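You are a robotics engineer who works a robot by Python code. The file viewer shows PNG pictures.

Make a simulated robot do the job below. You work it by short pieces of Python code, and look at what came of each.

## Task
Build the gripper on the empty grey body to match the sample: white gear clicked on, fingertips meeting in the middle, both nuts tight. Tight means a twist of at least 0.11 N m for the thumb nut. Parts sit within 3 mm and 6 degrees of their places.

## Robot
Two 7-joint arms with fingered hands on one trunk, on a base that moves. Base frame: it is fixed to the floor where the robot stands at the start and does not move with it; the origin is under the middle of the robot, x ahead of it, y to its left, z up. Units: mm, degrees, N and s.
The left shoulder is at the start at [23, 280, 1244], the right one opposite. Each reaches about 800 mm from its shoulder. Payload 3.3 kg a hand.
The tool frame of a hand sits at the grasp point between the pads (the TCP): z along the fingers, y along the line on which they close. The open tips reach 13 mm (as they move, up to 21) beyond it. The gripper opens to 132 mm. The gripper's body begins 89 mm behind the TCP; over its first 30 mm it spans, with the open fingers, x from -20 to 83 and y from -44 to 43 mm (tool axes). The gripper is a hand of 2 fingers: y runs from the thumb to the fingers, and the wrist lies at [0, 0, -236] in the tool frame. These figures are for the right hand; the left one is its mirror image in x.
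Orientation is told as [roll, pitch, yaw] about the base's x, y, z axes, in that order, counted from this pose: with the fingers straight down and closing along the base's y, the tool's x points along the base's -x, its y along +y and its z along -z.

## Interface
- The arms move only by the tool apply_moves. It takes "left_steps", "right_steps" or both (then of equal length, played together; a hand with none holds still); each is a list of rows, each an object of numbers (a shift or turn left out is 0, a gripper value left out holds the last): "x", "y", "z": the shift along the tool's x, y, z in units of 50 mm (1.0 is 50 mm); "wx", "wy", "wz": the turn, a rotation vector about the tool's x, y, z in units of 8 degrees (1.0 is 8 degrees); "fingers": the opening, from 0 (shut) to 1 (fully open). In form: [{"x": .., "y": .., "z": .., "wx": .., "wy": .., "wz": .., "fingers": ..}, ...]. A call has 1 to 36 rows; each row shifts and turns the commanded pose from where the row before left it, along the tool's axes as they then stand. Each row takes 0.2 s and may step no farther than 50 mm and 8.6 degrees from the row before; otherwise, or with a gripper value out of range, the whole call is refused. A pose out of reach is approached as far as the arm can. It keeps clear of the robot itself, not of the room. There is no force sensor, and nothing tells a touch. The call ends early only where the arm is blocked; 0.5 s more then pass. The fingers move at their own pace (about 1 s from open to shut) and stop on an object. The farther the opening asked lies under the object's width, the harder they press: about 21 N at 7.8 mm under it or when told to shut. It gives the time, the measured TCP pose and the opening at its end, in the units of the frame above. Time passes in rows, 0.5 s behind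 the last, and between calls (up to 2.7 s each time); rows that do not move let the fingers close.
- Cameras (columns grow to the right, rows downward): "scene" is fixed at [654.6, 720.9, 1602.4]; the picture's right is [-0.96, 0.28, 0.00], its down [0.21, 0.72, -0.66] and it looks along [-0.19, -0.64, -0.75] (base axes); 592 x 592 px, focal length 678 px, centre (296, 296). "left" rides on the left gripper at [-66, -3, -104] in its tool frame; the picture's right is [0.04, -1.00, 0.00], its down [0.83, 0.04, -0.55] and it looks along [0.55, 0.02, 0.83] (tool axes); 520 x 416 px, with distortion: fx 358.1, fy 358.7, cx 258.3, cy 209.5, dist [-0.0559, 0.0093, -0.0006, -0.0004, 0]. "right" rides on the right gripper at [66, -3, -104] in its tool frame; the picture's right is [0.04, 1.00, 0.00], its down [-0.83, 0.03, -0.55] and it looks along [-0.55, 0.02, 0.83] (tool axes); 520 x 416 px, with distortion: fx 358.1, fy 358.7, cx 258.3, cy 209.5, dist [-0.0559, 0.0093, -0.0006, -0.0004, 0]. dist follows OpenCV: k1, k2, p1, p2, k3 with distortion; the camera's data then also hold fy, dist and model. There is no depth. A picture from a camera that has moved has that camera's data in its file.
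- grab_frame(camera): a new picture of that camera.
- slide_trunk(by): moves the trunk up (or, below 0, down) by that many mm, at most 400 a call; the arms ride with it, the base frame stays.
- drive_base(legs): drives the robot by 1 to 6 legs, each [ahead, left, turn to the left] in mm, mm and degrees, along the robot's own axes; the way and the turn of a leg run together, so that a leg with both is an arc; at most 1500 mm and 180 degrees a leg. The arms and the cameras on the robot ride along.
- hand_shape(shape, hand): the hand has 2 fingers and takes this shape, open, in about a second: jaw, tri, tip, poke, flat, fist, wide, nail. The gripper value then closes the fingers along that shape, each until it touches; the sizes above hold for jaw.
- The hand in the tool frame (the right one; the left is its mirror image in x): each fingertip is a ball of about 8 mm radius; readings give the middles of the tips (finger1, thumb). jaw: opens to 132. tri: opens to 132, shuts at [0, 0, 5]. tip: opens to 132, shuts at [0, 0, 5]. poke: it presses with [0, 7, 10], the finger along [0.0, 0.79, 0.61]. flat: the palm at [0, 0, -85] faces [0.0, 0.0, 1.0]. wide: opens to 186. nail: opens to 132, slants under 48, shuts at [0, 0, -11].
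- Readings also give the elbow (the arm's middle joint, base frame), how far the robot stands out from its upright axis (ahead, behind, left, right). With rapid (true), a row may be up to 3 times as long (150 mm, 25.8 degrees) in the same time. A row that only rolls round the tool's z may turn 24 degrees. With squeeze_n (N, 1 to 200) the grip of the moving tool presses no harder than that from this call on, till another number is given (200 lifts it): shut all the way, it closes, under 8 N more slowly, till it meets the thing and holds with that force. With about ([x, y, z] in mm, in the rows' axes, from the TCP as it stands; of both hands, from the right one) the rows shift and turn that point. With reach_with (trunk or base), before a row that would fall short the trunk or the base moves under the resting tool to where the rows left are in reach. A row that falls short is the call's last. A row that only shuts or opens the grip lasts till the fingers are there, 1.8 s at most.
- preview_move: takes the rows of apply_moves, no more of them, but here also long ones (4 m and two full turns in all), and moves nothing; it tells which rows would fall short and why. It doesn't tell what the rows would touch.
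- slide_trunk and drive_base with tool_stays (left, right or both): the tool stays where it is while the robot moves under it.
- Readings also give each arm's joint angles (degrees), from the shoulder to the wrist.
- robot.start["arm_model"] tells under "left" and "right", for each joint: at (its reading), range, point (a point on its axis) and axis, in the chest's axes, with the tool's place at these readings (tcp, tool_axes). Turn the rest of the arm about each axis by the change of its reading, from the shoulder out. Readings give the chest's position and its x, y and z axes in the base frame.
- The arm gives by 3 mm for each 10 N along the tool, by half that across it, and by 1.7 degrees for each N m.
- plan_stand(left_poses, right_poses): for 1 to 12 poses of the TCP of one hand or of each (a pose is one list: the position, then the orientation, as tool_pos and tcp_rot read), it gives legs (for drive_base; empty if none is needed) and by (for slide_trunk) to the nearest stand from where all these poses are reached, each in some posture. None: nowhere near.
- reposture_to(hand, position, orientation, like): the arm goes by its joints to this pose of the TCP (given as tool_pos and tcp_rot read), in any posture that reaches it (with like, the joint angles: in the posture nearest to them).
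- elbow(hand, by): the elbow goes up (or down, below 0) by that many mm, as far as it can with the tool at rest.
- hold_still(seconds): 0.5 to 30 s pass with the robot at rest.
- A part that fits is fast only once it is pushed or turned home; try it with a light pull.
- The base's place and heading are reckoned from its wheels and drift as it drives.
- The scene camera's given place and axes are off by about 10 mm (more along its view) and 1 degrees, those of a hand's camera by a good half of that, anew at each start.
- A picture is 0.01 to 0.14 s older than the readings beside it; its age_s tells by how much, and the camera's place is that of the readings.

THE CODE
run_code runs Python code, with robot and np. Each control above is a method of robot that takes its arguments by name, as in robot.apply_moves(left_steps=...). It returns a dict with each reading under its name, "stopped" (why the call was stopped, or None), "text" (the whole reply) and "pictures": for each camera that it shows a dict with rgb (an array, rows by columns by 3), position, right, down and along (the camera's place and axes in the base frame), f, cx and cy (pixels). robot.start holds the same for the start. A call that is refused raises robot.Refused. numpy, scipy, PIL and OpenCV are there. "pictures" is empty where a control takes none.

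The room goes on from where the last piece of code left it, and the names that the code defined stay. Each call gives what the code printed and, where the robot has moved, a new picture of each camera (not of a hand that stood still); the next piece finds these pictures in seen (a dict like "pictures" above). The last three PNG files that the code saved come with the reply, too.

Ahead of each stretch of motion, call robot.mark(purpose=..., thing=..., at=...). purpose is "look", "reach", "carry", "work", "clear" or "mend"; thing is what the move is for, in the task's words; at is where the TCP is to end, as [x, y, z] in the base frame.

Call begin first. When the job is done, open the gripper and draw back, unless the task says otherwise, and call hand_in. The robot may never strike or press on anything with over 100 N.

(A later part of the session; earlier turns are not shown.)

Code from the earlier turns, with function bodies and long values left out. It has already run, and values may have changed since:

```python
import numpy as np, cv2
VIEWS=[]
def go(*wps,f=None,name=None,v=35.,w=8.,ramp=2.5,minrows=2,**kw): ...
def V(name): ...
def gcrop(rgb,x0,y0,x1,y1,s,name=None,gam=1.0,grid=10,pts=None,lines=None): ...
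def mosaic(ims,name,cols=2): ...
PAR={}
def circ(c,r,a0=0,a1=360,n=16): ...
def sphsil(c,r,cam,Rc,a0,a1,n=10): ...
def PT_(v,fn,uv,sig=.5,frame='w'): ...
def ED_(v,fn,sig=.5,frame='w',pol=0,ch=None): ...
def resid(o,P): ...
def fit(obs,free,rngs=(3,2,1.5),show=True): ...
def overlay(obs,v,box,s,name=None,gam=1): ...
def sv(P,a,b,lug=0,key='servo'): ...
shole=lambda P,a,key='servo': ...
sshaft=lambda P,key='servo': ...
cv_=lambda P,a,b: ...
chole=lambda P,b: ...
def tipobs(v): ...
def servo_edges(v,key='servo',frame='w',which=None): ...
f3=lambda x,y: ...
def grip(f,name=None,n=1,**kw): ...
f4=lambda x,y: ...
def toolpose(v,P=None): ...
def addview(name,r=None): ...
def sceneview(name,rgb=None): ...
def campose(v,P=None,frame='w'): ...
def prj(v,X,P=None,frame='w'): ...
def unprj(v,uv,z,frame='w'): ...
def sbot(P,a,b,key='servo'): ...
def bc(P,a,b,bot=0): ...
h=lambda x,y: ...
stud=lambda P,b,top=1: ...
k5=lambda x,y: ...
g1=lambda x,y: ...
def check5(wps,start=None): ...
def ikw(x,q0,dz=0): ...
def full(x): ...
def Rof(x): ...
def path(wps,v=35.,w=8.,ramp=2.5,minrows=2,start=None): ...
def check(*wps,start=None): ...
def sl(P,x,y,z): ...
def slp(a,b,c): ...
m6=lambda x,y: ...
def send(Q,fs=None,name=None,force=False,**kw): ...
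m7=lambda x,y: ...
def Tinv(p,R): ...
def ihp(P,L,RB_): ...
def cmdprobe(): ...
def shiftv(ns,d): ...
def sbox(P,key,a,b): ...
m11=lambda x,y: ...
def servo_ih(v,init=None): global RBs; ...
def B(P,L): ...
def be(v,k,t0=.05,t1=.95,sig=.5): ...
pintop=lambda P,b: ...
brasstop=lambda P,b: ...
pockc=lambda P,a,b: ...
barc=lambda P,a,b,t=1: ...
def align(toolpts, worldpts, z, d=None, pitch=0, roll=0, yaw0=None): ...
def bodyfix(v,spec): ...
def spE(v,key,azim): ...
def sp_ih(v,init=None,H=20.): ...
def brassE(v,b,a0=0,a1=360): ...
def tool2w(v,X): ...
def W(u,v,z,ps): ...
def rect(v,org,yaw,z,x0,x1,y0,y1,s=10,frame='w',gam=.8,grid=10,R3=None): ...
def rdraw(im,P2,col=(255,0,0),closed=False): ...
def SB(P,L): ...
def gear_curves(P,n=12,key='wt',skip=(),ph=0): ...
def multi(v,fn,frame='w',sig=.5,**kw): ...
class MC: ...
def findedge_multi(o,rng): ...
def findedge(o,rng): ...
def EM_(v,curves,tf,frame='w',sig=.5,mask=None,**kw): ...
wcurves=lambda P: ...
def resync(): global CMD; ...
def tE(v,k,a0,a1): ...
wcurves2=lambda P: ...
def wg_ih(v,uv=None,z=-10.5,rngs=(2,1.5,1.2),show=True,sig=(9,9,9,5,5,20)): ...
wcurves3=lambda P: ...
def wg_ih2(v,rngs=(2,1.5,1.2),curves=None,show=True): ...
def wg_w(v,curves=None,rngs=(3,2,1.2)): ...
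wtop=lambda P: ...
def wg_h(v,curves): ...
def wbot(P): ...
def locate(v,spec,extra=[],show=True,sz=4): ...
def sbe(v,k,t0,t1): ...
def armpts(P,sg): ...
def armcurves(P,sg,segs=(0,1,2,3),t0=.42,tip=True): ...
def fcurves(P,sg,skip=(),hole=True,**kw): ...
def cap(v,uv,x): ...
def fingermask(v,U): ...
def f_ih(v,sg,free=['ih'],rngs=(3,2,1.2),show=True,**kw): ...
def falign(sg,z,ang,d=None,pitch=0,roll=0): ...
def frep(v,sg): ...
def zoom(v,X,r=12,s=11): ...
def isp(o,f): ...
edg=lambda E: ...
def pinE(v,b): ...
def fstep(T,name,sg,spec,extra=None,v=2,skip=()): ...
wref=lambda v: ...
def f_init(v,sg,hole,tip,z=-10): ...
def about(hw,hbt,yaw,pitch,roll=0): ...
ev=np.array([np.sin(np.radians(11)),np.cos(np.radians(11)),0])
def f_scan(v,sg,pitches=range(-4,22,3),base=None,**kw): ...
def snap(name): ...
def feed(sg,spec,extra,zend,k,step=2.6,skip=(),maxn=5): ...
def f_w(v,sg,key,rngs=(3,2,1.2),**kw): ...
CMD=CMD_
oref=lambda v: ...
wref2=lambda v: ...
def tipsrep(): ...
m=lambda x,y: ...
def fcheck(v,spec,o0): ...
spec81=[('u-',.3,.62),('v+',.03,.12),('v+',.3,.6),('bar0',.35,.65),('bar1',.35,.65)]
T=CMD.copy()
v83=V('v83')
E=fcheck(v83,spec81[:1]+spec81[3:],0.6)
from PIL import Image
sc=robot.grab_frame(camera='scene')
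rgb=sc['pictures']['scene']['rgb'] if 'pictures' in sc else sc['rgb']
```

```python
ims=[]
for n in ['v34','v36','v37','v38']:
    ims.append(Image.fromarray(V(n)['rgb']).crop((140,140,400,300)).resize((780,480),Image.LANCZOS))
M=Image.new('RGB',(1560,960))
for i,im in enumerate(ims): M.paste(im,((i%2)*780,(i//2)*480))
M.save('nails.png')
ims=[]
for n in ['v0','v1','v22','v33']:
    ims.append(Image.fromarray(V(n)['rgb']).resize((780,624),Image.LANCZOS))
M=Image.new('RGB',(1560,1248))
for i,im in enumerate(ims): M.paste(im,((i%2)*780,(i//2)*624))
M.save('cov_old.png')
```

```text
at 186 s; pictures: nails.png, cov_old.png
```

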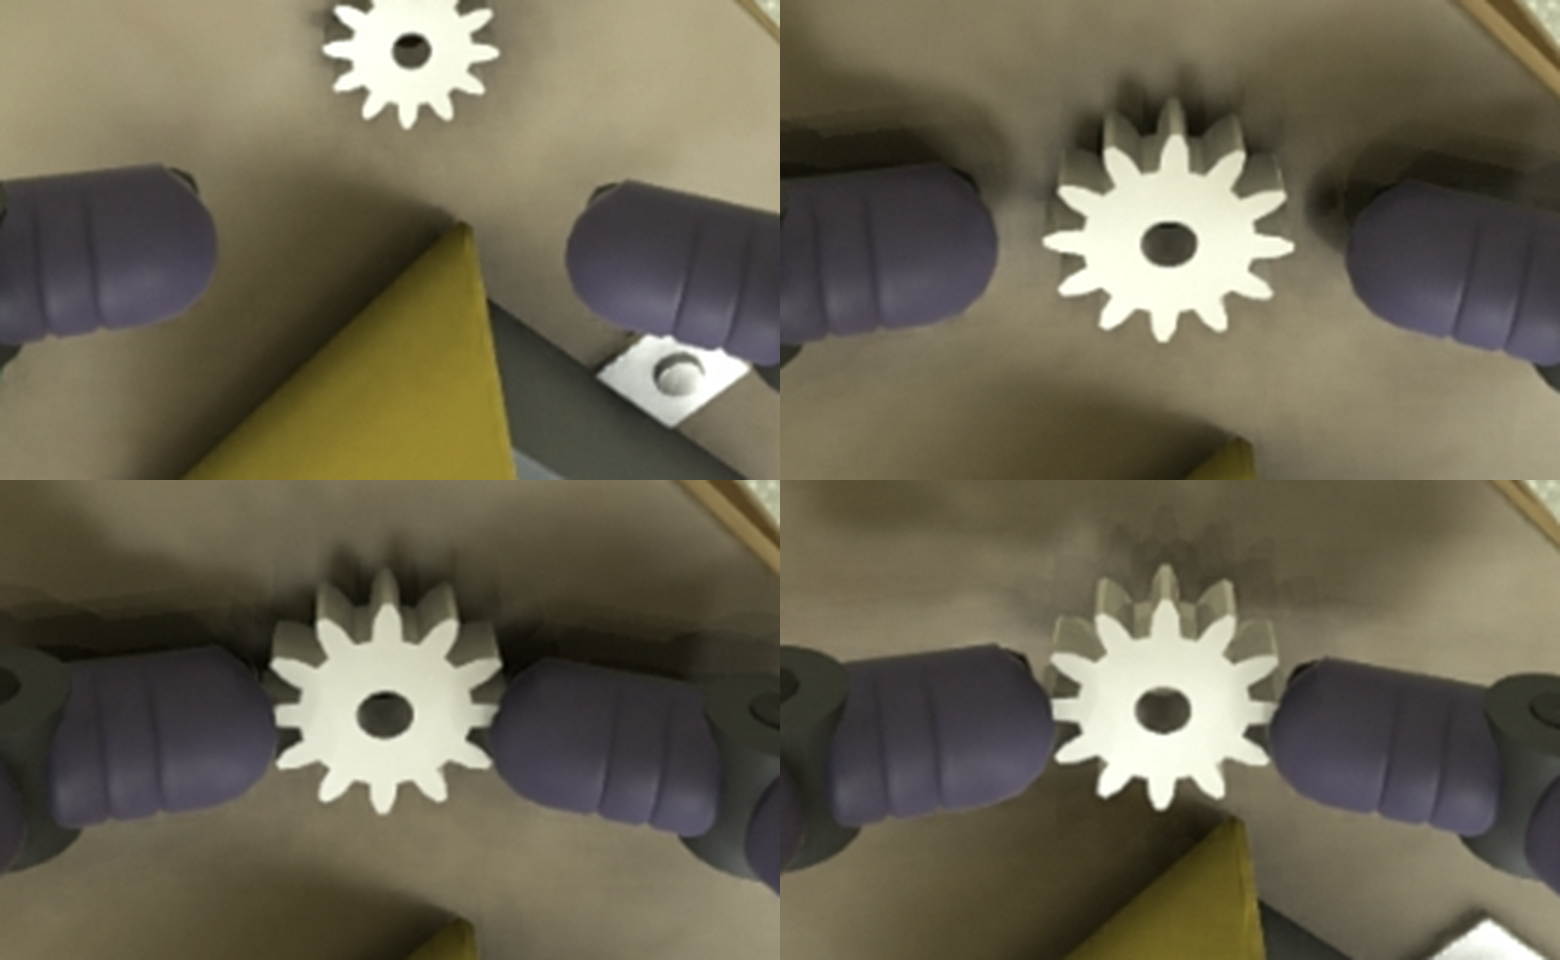

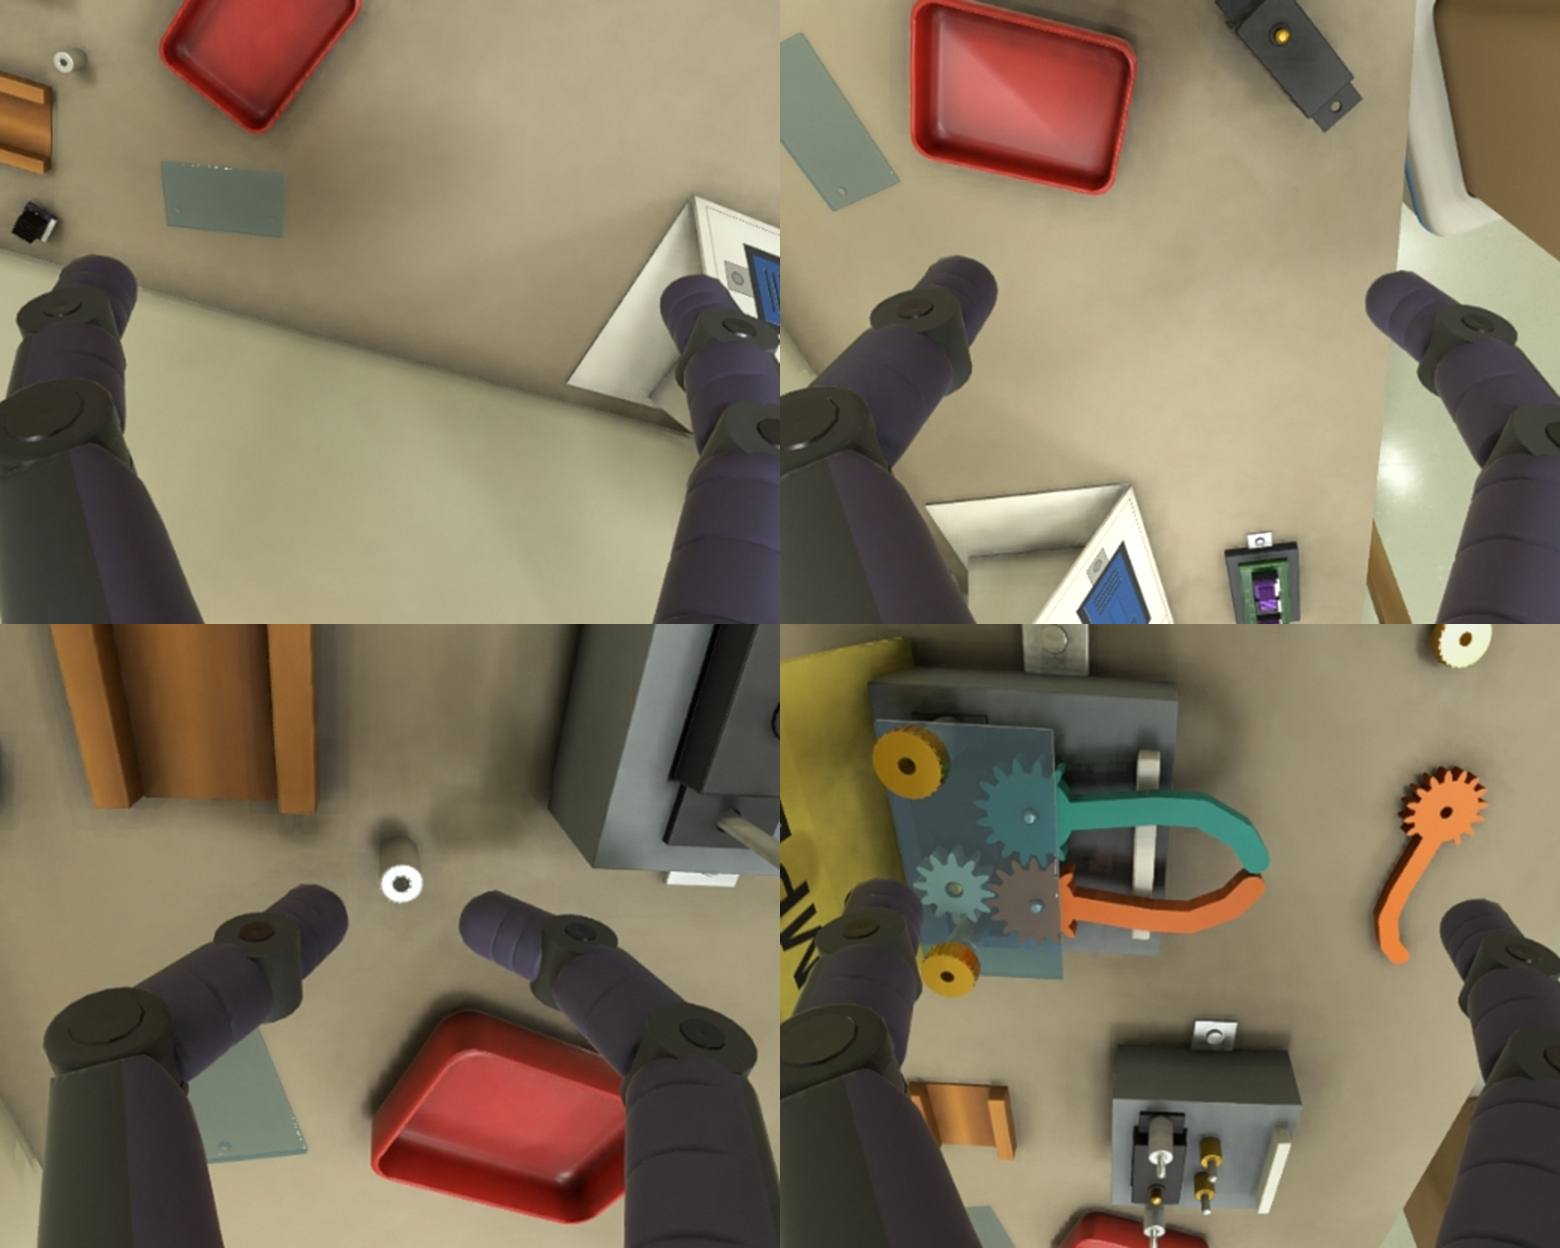

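```python
s1=sceneview('s84',rgb)
print(type(s1))
for nm,px in [('trayL',(293,968)),('trayT',(345,872)),('trayB',(460,1037)),('trayR',(503,920))]:
    for z in (865,875):
        print(nm,z,np.round(unprj(s1,np.array(px)/2-0.25,z),1))
for px in [(145,923),(225,903),(245,1034),(160,1057),(166,932),(180,1039)]:
    print(np.round(unprj(s1,np.array(px)/2-0.25,852.3),1))
v=V('v22')
im=gcrop(v['rgb'],120,270,220,370,10,'c22.png')
v=V('v33')
im=gcrop(v['rgb'],50,50,200,250,6,'c33.png')
v=V('v1')
im=gcrop(v['rgb'],0,10,100,150,8,'c1.png')
```

```text
<class 'dict'>
trayL 865 [729.4 335.4 865. ]
trayL 875 [728.4 340.8 875. ]
trayT 865 [689.6 281.2 865. ]
trayT 875 [689.2 287.3 875. ]
trayB 865 [644.7 404.2 865. ]
trayB 875 [644.9 408.6 875. ]
trayR 865 [604.  340.7 865. ]
trayR 875 [604.7 345.9 875. ]
[813.4 273.3 852.3]
[764.9 273.7 852.3]
[763.1 361.5 852.3]
[811.2 361.3 852.3]
[801.5 283.1 852.3]
[799.3 353.8 852.3]
at 186 s; pictures: c22.png, c33.png, c1.png
```

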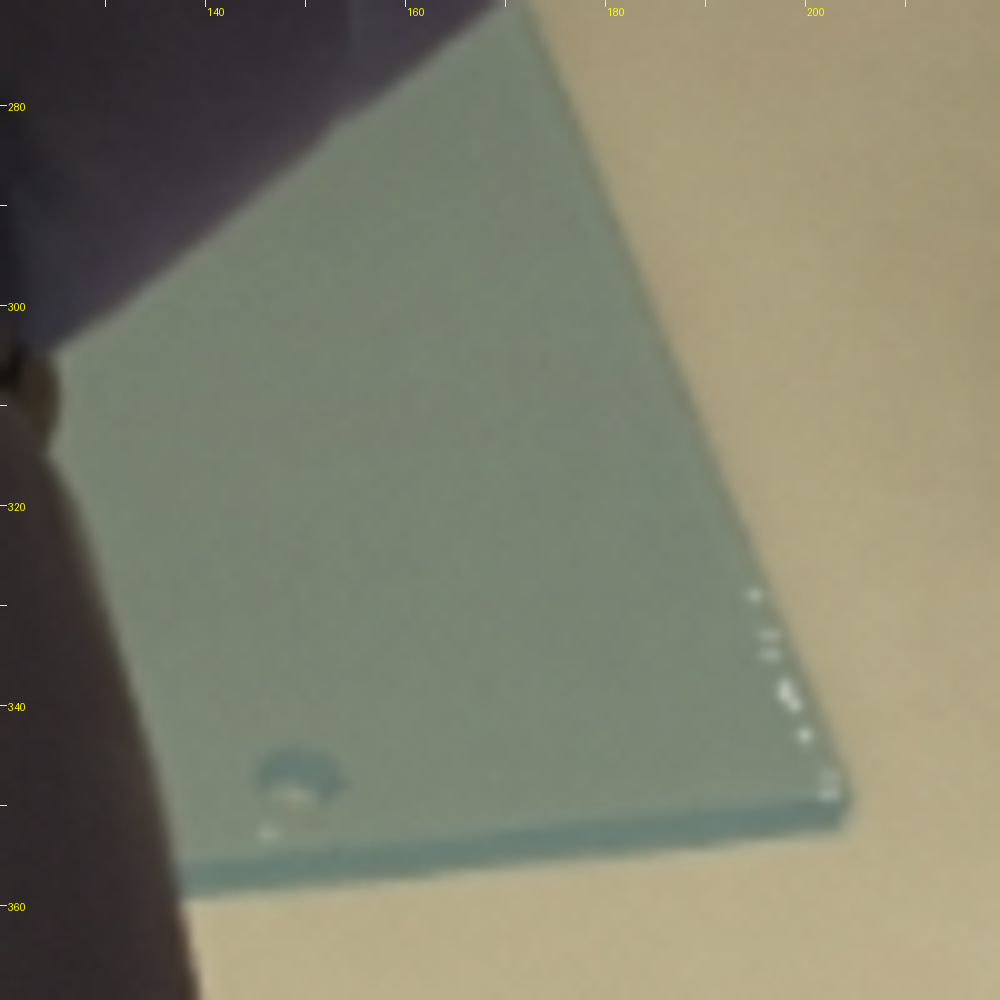

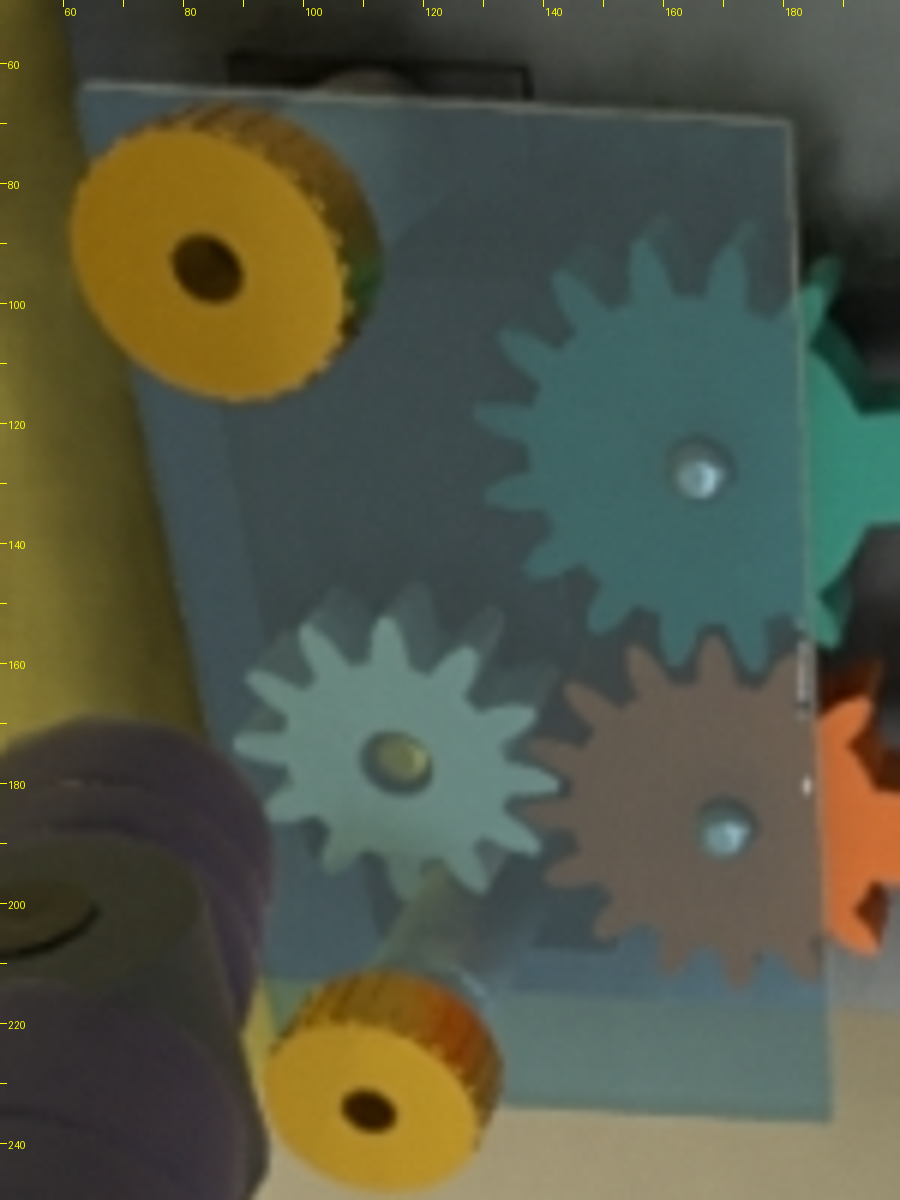

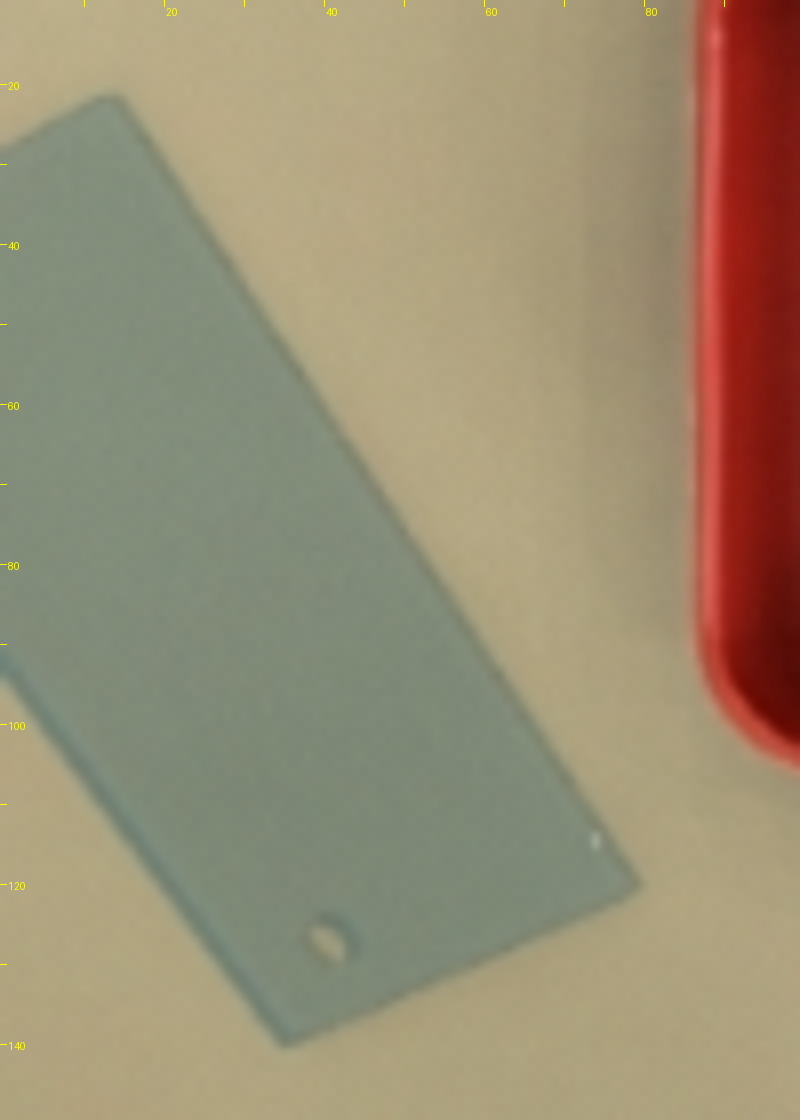

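```python
def ray(v,uv,frame='w'):
    a=np.array(unprj(v,uv,0. if frame=='t' else 850.,frame=frame)); b=np.array(unprj(v,uv,-50. if frame=='t' else 900.,frame=frame))
    d=a-b; return b,d/np.linalg.norm(d)
def onx(v,uv,x):
    o,d=ray(v,uv,'t'); return o+d*(x-o[0])/d[0]
v=V('v83')
for nm,uv in [('dipL',(174,209)),('dipR',(373,215)),('dipL rim',(146,211)),('pipL',(66,265)),('pipR',(481,276)),('pipLrim',(24,275))]:
    print(nm,np.round(onx(v,uv,10.5),1),np.round(onx(v,uv,12),1))
Image.fromarray(V('v36')['rgb']).resize((1040,832),Image.LANCZOS).save('v36.png')
# cover thickness
v=V('v22')
print(unprj(v,(170,352.3),850.6),[np.round(unprj(v,(170,355.9),z),1) for z in (852,853,854)])
gcrop(v['rgb'],230,240,430,410,6,'tray22.png');
gcrop(rgb,135,425,265,530,9,'trayS.png');
```

```text
dipL [ 10.5 -29.4 -19. ] [ 12.  -28.8 -21.2]
dipR [ 10.5  29.  -19.7] [ 12.   28.  -21.9]
dipL rim [ 10.5 -37.2 -20.4] [ 12.  -36.4 -22.6]
pipL [ 10.5 -50.2 -43.8] [ 12.  -49.1 -45.4]
pipR [ 10.5  48.6 -45.1] [ 12.   47.1 -46.7]
pipLrim [ 10.5 -58.3 -47.5] [ 12. -57. -49.]
[787.36 356.9  850.6 ] [array([787.7, 358.9, 852. ]), array([787.1, 357.5, 853. ]), array([786.5, 356.1, 854. ])]
at 186 s; pictures: v36.png, tray22.png, trayS.png
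```

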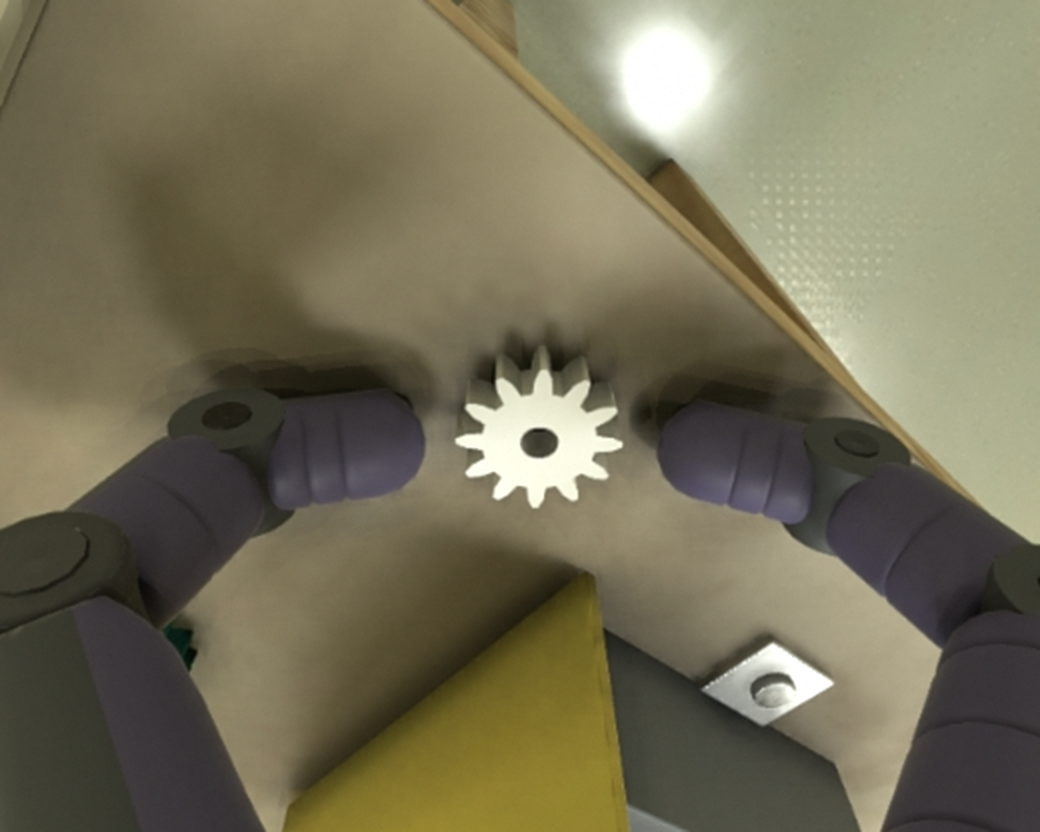

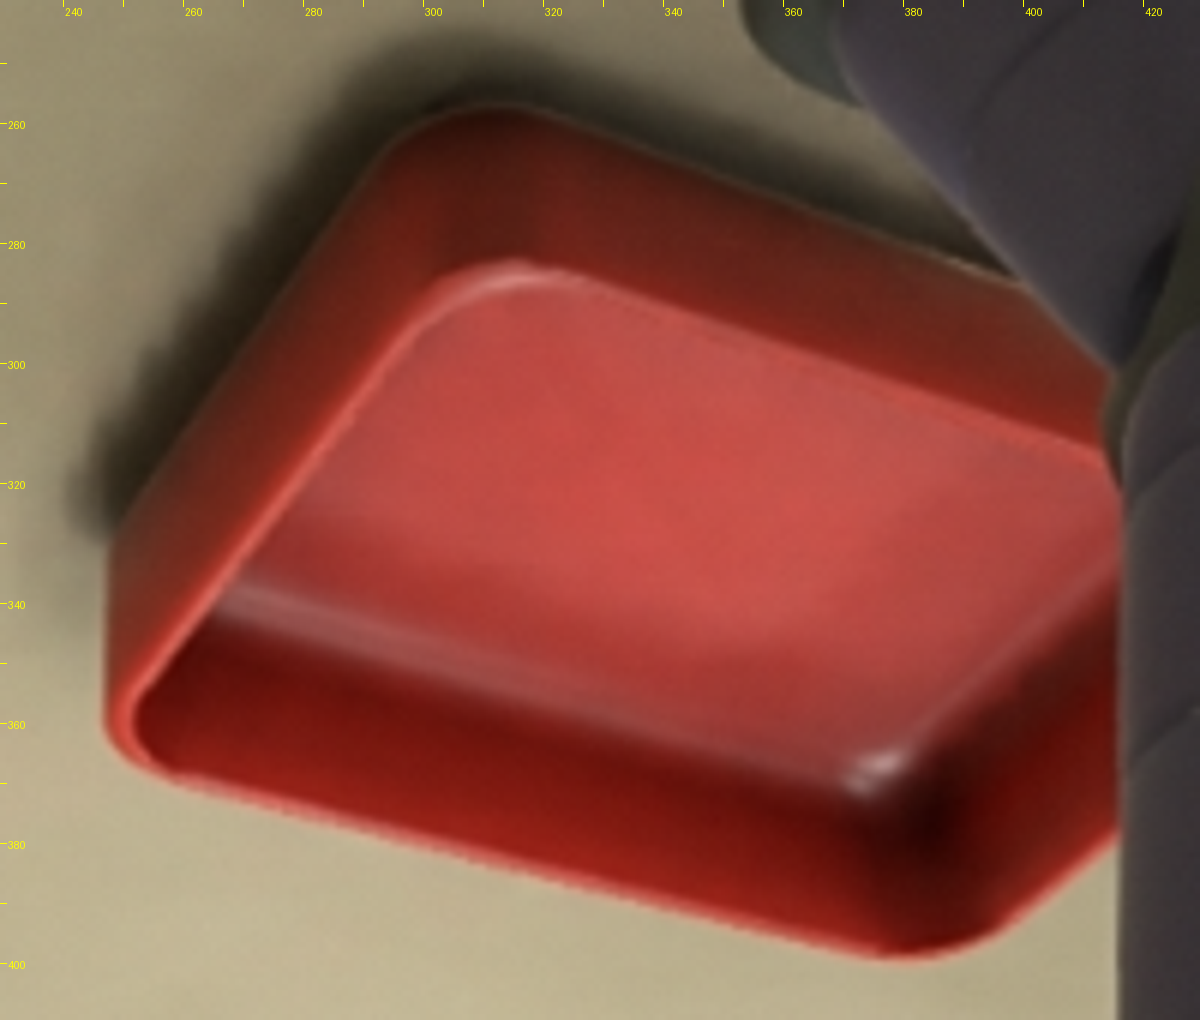

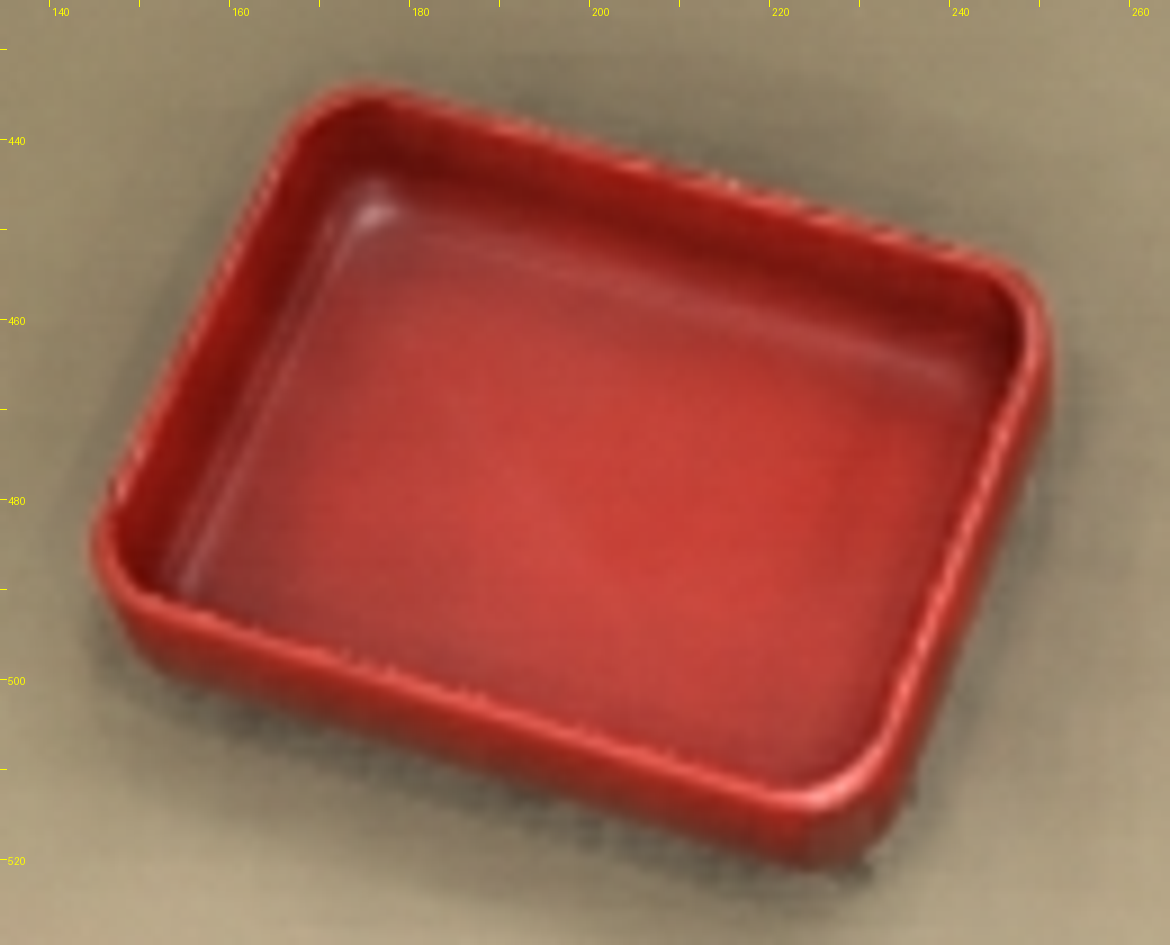

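```python
v=V('v22')
print('base',[np.round(unprj(v,p,851),1) for p in [(290,268),(250,325)]])
for z in (868,872,876,880):
    print(z,'hand',[np.round(unprj(v,p,z),1)[:2] for p in [(296,291),(270,326),(248,356)]],'scene',[np.round(unprj(s1,p,z),1)[:2] for p in [(165.5,440),(155,462),(145,483)]])
v=V('v36')
for nm,uv in [('dipL',(113,207)),('dipR',(429,221)),('dipL rim',(84,213)),('pipL',(20,280))]:
    print(nm,np.round(onx(v,uv,10.5),1))
```

```text
base [array([699.1, 292.5, 851. ]), array([728.9, 336.8, 851. ])]
868 hand [array([697.4, 293.1]), array([714.4, 318.6]), array([731.2, 344.3])] scene [array([698.4, 286.5]), array([715.2, 312.2]), array([730.4, 335.7])]
872 hand [array([697.5, 288.9]), array([713.9, 313.6]), array([730.2, 338.5])] scene [array([698.2, 288.9]), array([714.8, 314.5]), array([730. , 337.8])]
876 hand [array([697.5, 284.7]), array([713.4, 308.6]), array([729.2, 332.7])] scene [array([697.9, 291.3]), array([714.5, 316.7]), array([729.6, 340. ])]
880 hand [array([697.5, 280.5]), array([712.9, 303.6]), array([728.2, 326.9])] scene [array([697.7, 293.7]), array([714.2, 319. ]), array([729.2, 342.1])]
dipL [ 10.5 -47.3 -18.7]
dipR [ 10.5  45.  -22.2]
dipL rim [ 10.5 -54.4 -22.2]
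pipL [ 10.5 -58.4 -49.1]
at 186 s; pictures: none, as the robot has not moved
```

```python
PAR['cover'][2]=853.6
wp=[W(-84,38,903,92),W(-80,48,935,93),[700,290,945,88],[788.5,315.5,890,91.1]]
Q=path(wp)
print(type(Q),len(Q)); print(np.round(np.array(Q),1) if not isinstance(Q,tuple) else Q)
print(check(*wp))
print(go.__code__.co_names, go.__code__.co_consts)
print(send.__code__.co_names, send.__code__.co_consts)
```

```text
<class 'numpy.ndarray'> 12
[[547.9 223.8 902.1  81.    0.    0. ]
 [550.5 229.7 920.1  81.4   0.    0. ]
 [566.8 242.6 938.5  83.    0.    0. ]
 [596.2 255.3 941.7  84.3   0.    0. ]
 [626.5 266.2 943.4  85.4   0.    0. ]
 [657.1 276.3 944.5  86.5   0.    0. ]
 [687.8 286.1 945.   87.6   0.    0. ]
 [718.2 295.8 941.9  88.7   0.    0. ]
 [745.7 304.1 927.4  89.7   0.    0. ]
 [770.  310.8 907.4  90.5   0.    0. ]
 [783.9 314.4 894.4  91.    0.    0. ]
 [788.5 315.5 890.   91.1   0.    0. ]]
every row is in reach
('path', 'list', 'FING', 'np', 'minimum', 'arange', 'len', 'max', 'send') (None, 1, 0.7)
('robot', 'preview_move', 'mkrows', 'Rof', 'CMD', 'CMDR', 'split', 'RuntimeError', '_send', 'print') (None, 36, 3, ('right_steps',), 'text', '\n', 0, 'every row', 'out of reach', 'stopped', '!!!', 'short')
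at 186 s; pictures: scene
```

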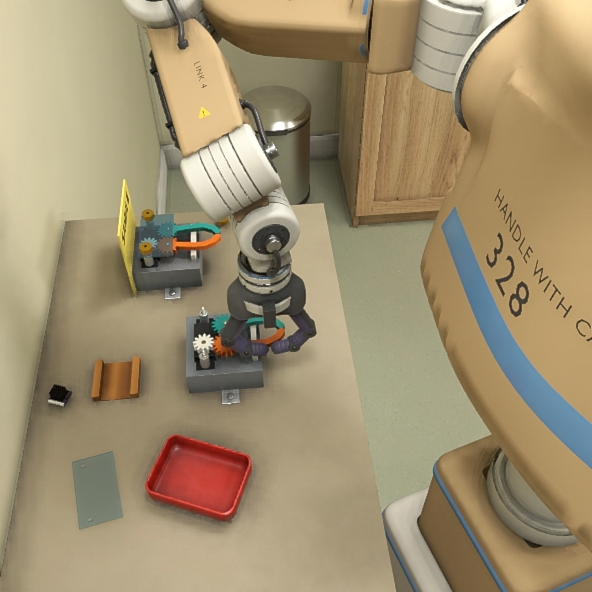

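```python
robot.mark(purpose='reach',thing='clear cover',at=[788.5,315.5,846.5])
fs=[0.02,0.02,0.02,0.08,0.16,0.24,0.31,0.36,0.39,0.39,0.39,0.39]
r=send(Q,fs,'v84')
v=V('v84'); print(v['w'],np.round(v['tips'],1))
Image.fromarray(v['rgb']).resize((1040,832),Image.LANCZOS).save('h.png')
```

```text
t 189.1 pos [790.3, 317.9, 890.6] rot [0.3, -0.1, 91.5] cmd [788.5 315.5 890.   91.1   0.    0. ] err [1.8 2.4 0.6] w 50.8 tips [[-0.5, 32.7, -8.7], [0.1, -33.8, -9.4]] q [88.7, 9.1, -122.5, 56.3, -60.9, 16.1, -33.6] chest [296.8, 479.7, 1305.9]
50.8 [[ -0.5  32.7  -8.7]
 [  0.1 -33.8  -9.4]]
at 189 s; pictures: scene, right, h.png
```

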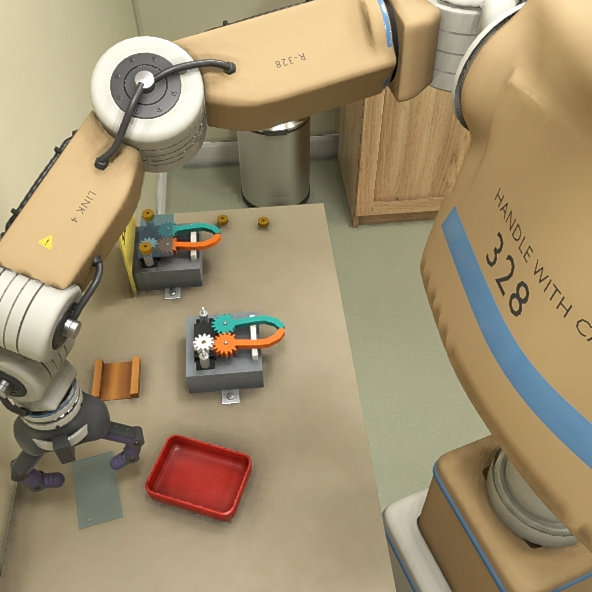

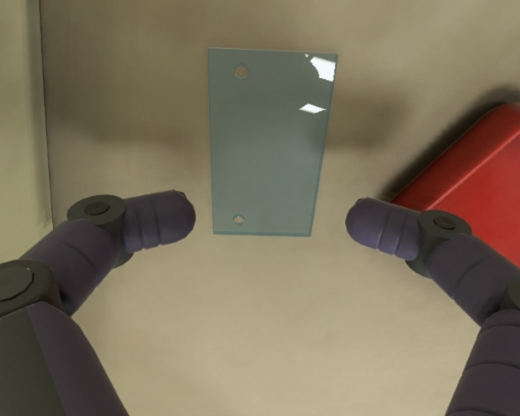

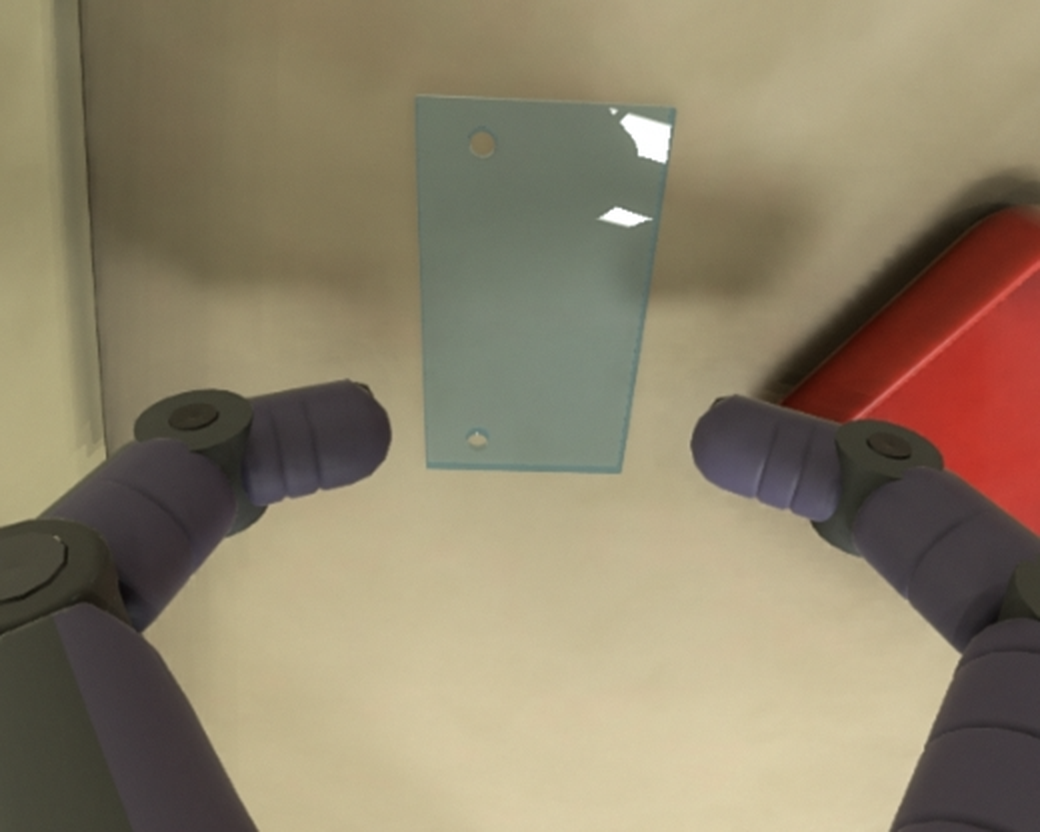

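```python
v=V('v84')
ims=[gcrop(v['rgb'],200,40,260,90,12),gcrop(v['rgb'],290,40,350,90,12),gcrop(v['rgb'],200,200,260,250,12),gcrop(v['rgb'],280,200,340,250,12)]
mosaic(ims,'m.png',2)
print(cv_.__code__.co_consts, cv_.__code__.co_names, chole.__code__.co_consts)
print([np.round(prj(v,cv_(PAR,a,b)),1) for a in (1,-1) for b in (-1,1)],[np.round(prj(v,chole(PAR,b)),1) for b in (-1,1)])
print(PAR['d_v84'] if 'd_v84' in PAR else None)
```

```text
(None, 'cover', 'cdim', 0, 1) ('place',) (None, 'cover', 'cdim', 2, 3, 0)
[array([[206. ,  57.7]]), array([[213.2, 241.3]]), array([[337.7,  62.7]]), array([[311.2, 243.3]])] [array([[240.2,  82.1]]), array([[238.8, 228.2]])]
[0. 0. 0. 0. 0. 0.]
at 189 s; pictures: m.png
```

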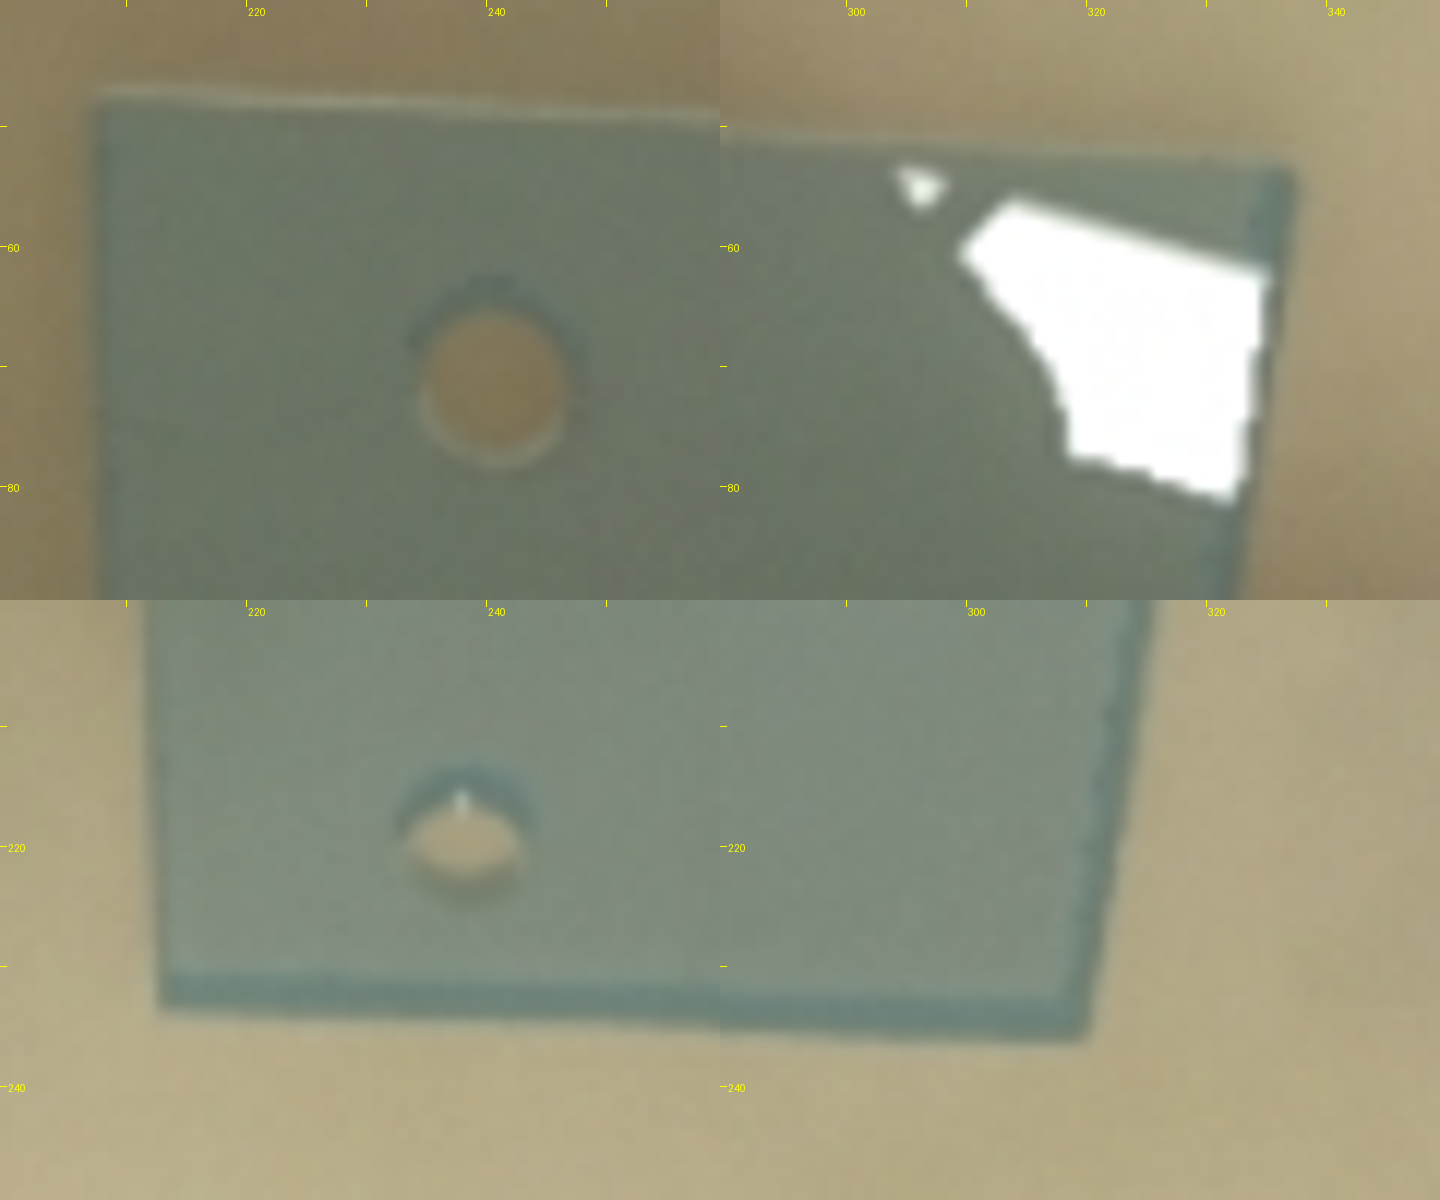

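```python
v=V('v84')
pix=[(207.0,47.9),(337.8,53.2),(212.4,234.0),(310.2,236.5),(240.7,71.9),(238.3,220.9)]
for z in (35,36,37,38,39):
    X=np.array([unprj(v,p,z,frame='t') for p in pix])
    print(z,np.round(X[:,:2],2).tolist(),'hd',round(np.linalg.norm(X[4]-X[5]),2),'w',round(np.linalg.norm(X[0]-X[1]),2),round(np.linalg.norm(X[2]-X[3]),2),'l',round(np.linalg.norm(X[0]-X[2]),2),round(np.linalg.norm(X[1]-X[3]),2))
print(v['p'],v['cmd'])
print(unprj(v,(260,234.9),37,frame='t'),[np.round(unprj(v,(260,231.6),z,frame='t'),2) for z in (39,40,41)])
print('tips L/R', [np.round(unprj(v,p,-9,frame='t'),2) for p in [(195.6,216),(345.8,222)]])
print('tray',[np.round(unprj(v,p,z,frame='t'),1) for p,z in [((400,196),40),((440,161),40),((480,123),40)]])
```

```text
35 [[45.71, -24.3], [45.65, 24.05], [-39.51, -25.02], [-39.77, 23.52], [37.57, -11.86], [-31.26, -12.3]] hd 68.84 w 48.34 48.54 l 85.23 85.42
36 [[45.55, -24.41], [45.49, 24.28], [-40.28, -25.14], [-40.53, 23.74], [37.36, -11.88], [-31.97, -12.33]] hd 69.32 w 48.69 48.88 l 85.83 86.02
37 [[45.4, -24.52], [45.33, 24.5], [-41.04, -25.26], [-41.3, 23.97], [37.14, -11.91], [-32.67, -12.36]] hd 69.81 w 49.03 49.23 l 86.44 86.63
38 [[45.24, -24.64], [45.17, 24.73], [-41.8, -25.38], [-42.06, 24.19], [36.92, -11.94], [-33.38, -12.39]] hd 70.3 w 49.37 49.57 l 87.04 87.24
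39 [[45.08, -24.75], [45.01, 24.96], [-42.57, -25.5], [-42.83, 24.42], [36.7, -11.96], [-34.08, -12.42]] hd 70.79 w 49.72 49.92 l 87.65 87.84
[790.3 317.9 890.6] [788.5 315.5 890.   91.1   0.    0. ]
[-40.95  -1.43  37.  ] [array([-40.38,  -1.42,  39.  ]), array([-41.13,  -1.37,  40.  ]), array([-41.88,  -1.33,  41.  ])]
tips L/R [array([  1.33, -25.01,  -9.  ]), array([ 0.3 , 24.91, -9.  ])]
tray [array([-18. ,  65.5,  40. ]), array([ 1.1, 79.5, 40. ]), array([19.8, 91.8, 40. ])]
at 189 s; pictures: none, as the robot has not moved
```

```python
r=go([789.3,314.3,858,90.8],name='v85')
v=V('v85')
Image.fromarray(v['rgb']).resize((1040,832),Image.LANCZOS).save('h.png')
```

```text
t 190.8 pos [790.0, 315.3, 859.2] rot [0.0, 0.2, 91.3] cmd [789.3 314.3 858.   90.8   0.    0. ] err [0.7 1.  1.2] w 50.8 tips [[-0.5, 32.7, -8.7], [0.1, -33.8, -9.4]] q [84.3, 7.3, -124.3, 51.0, -57.9, 15.9, -35.0] chest [296.9, 479.8, 1305.9]
at 191 s; pictures: scene, right, h.png
```

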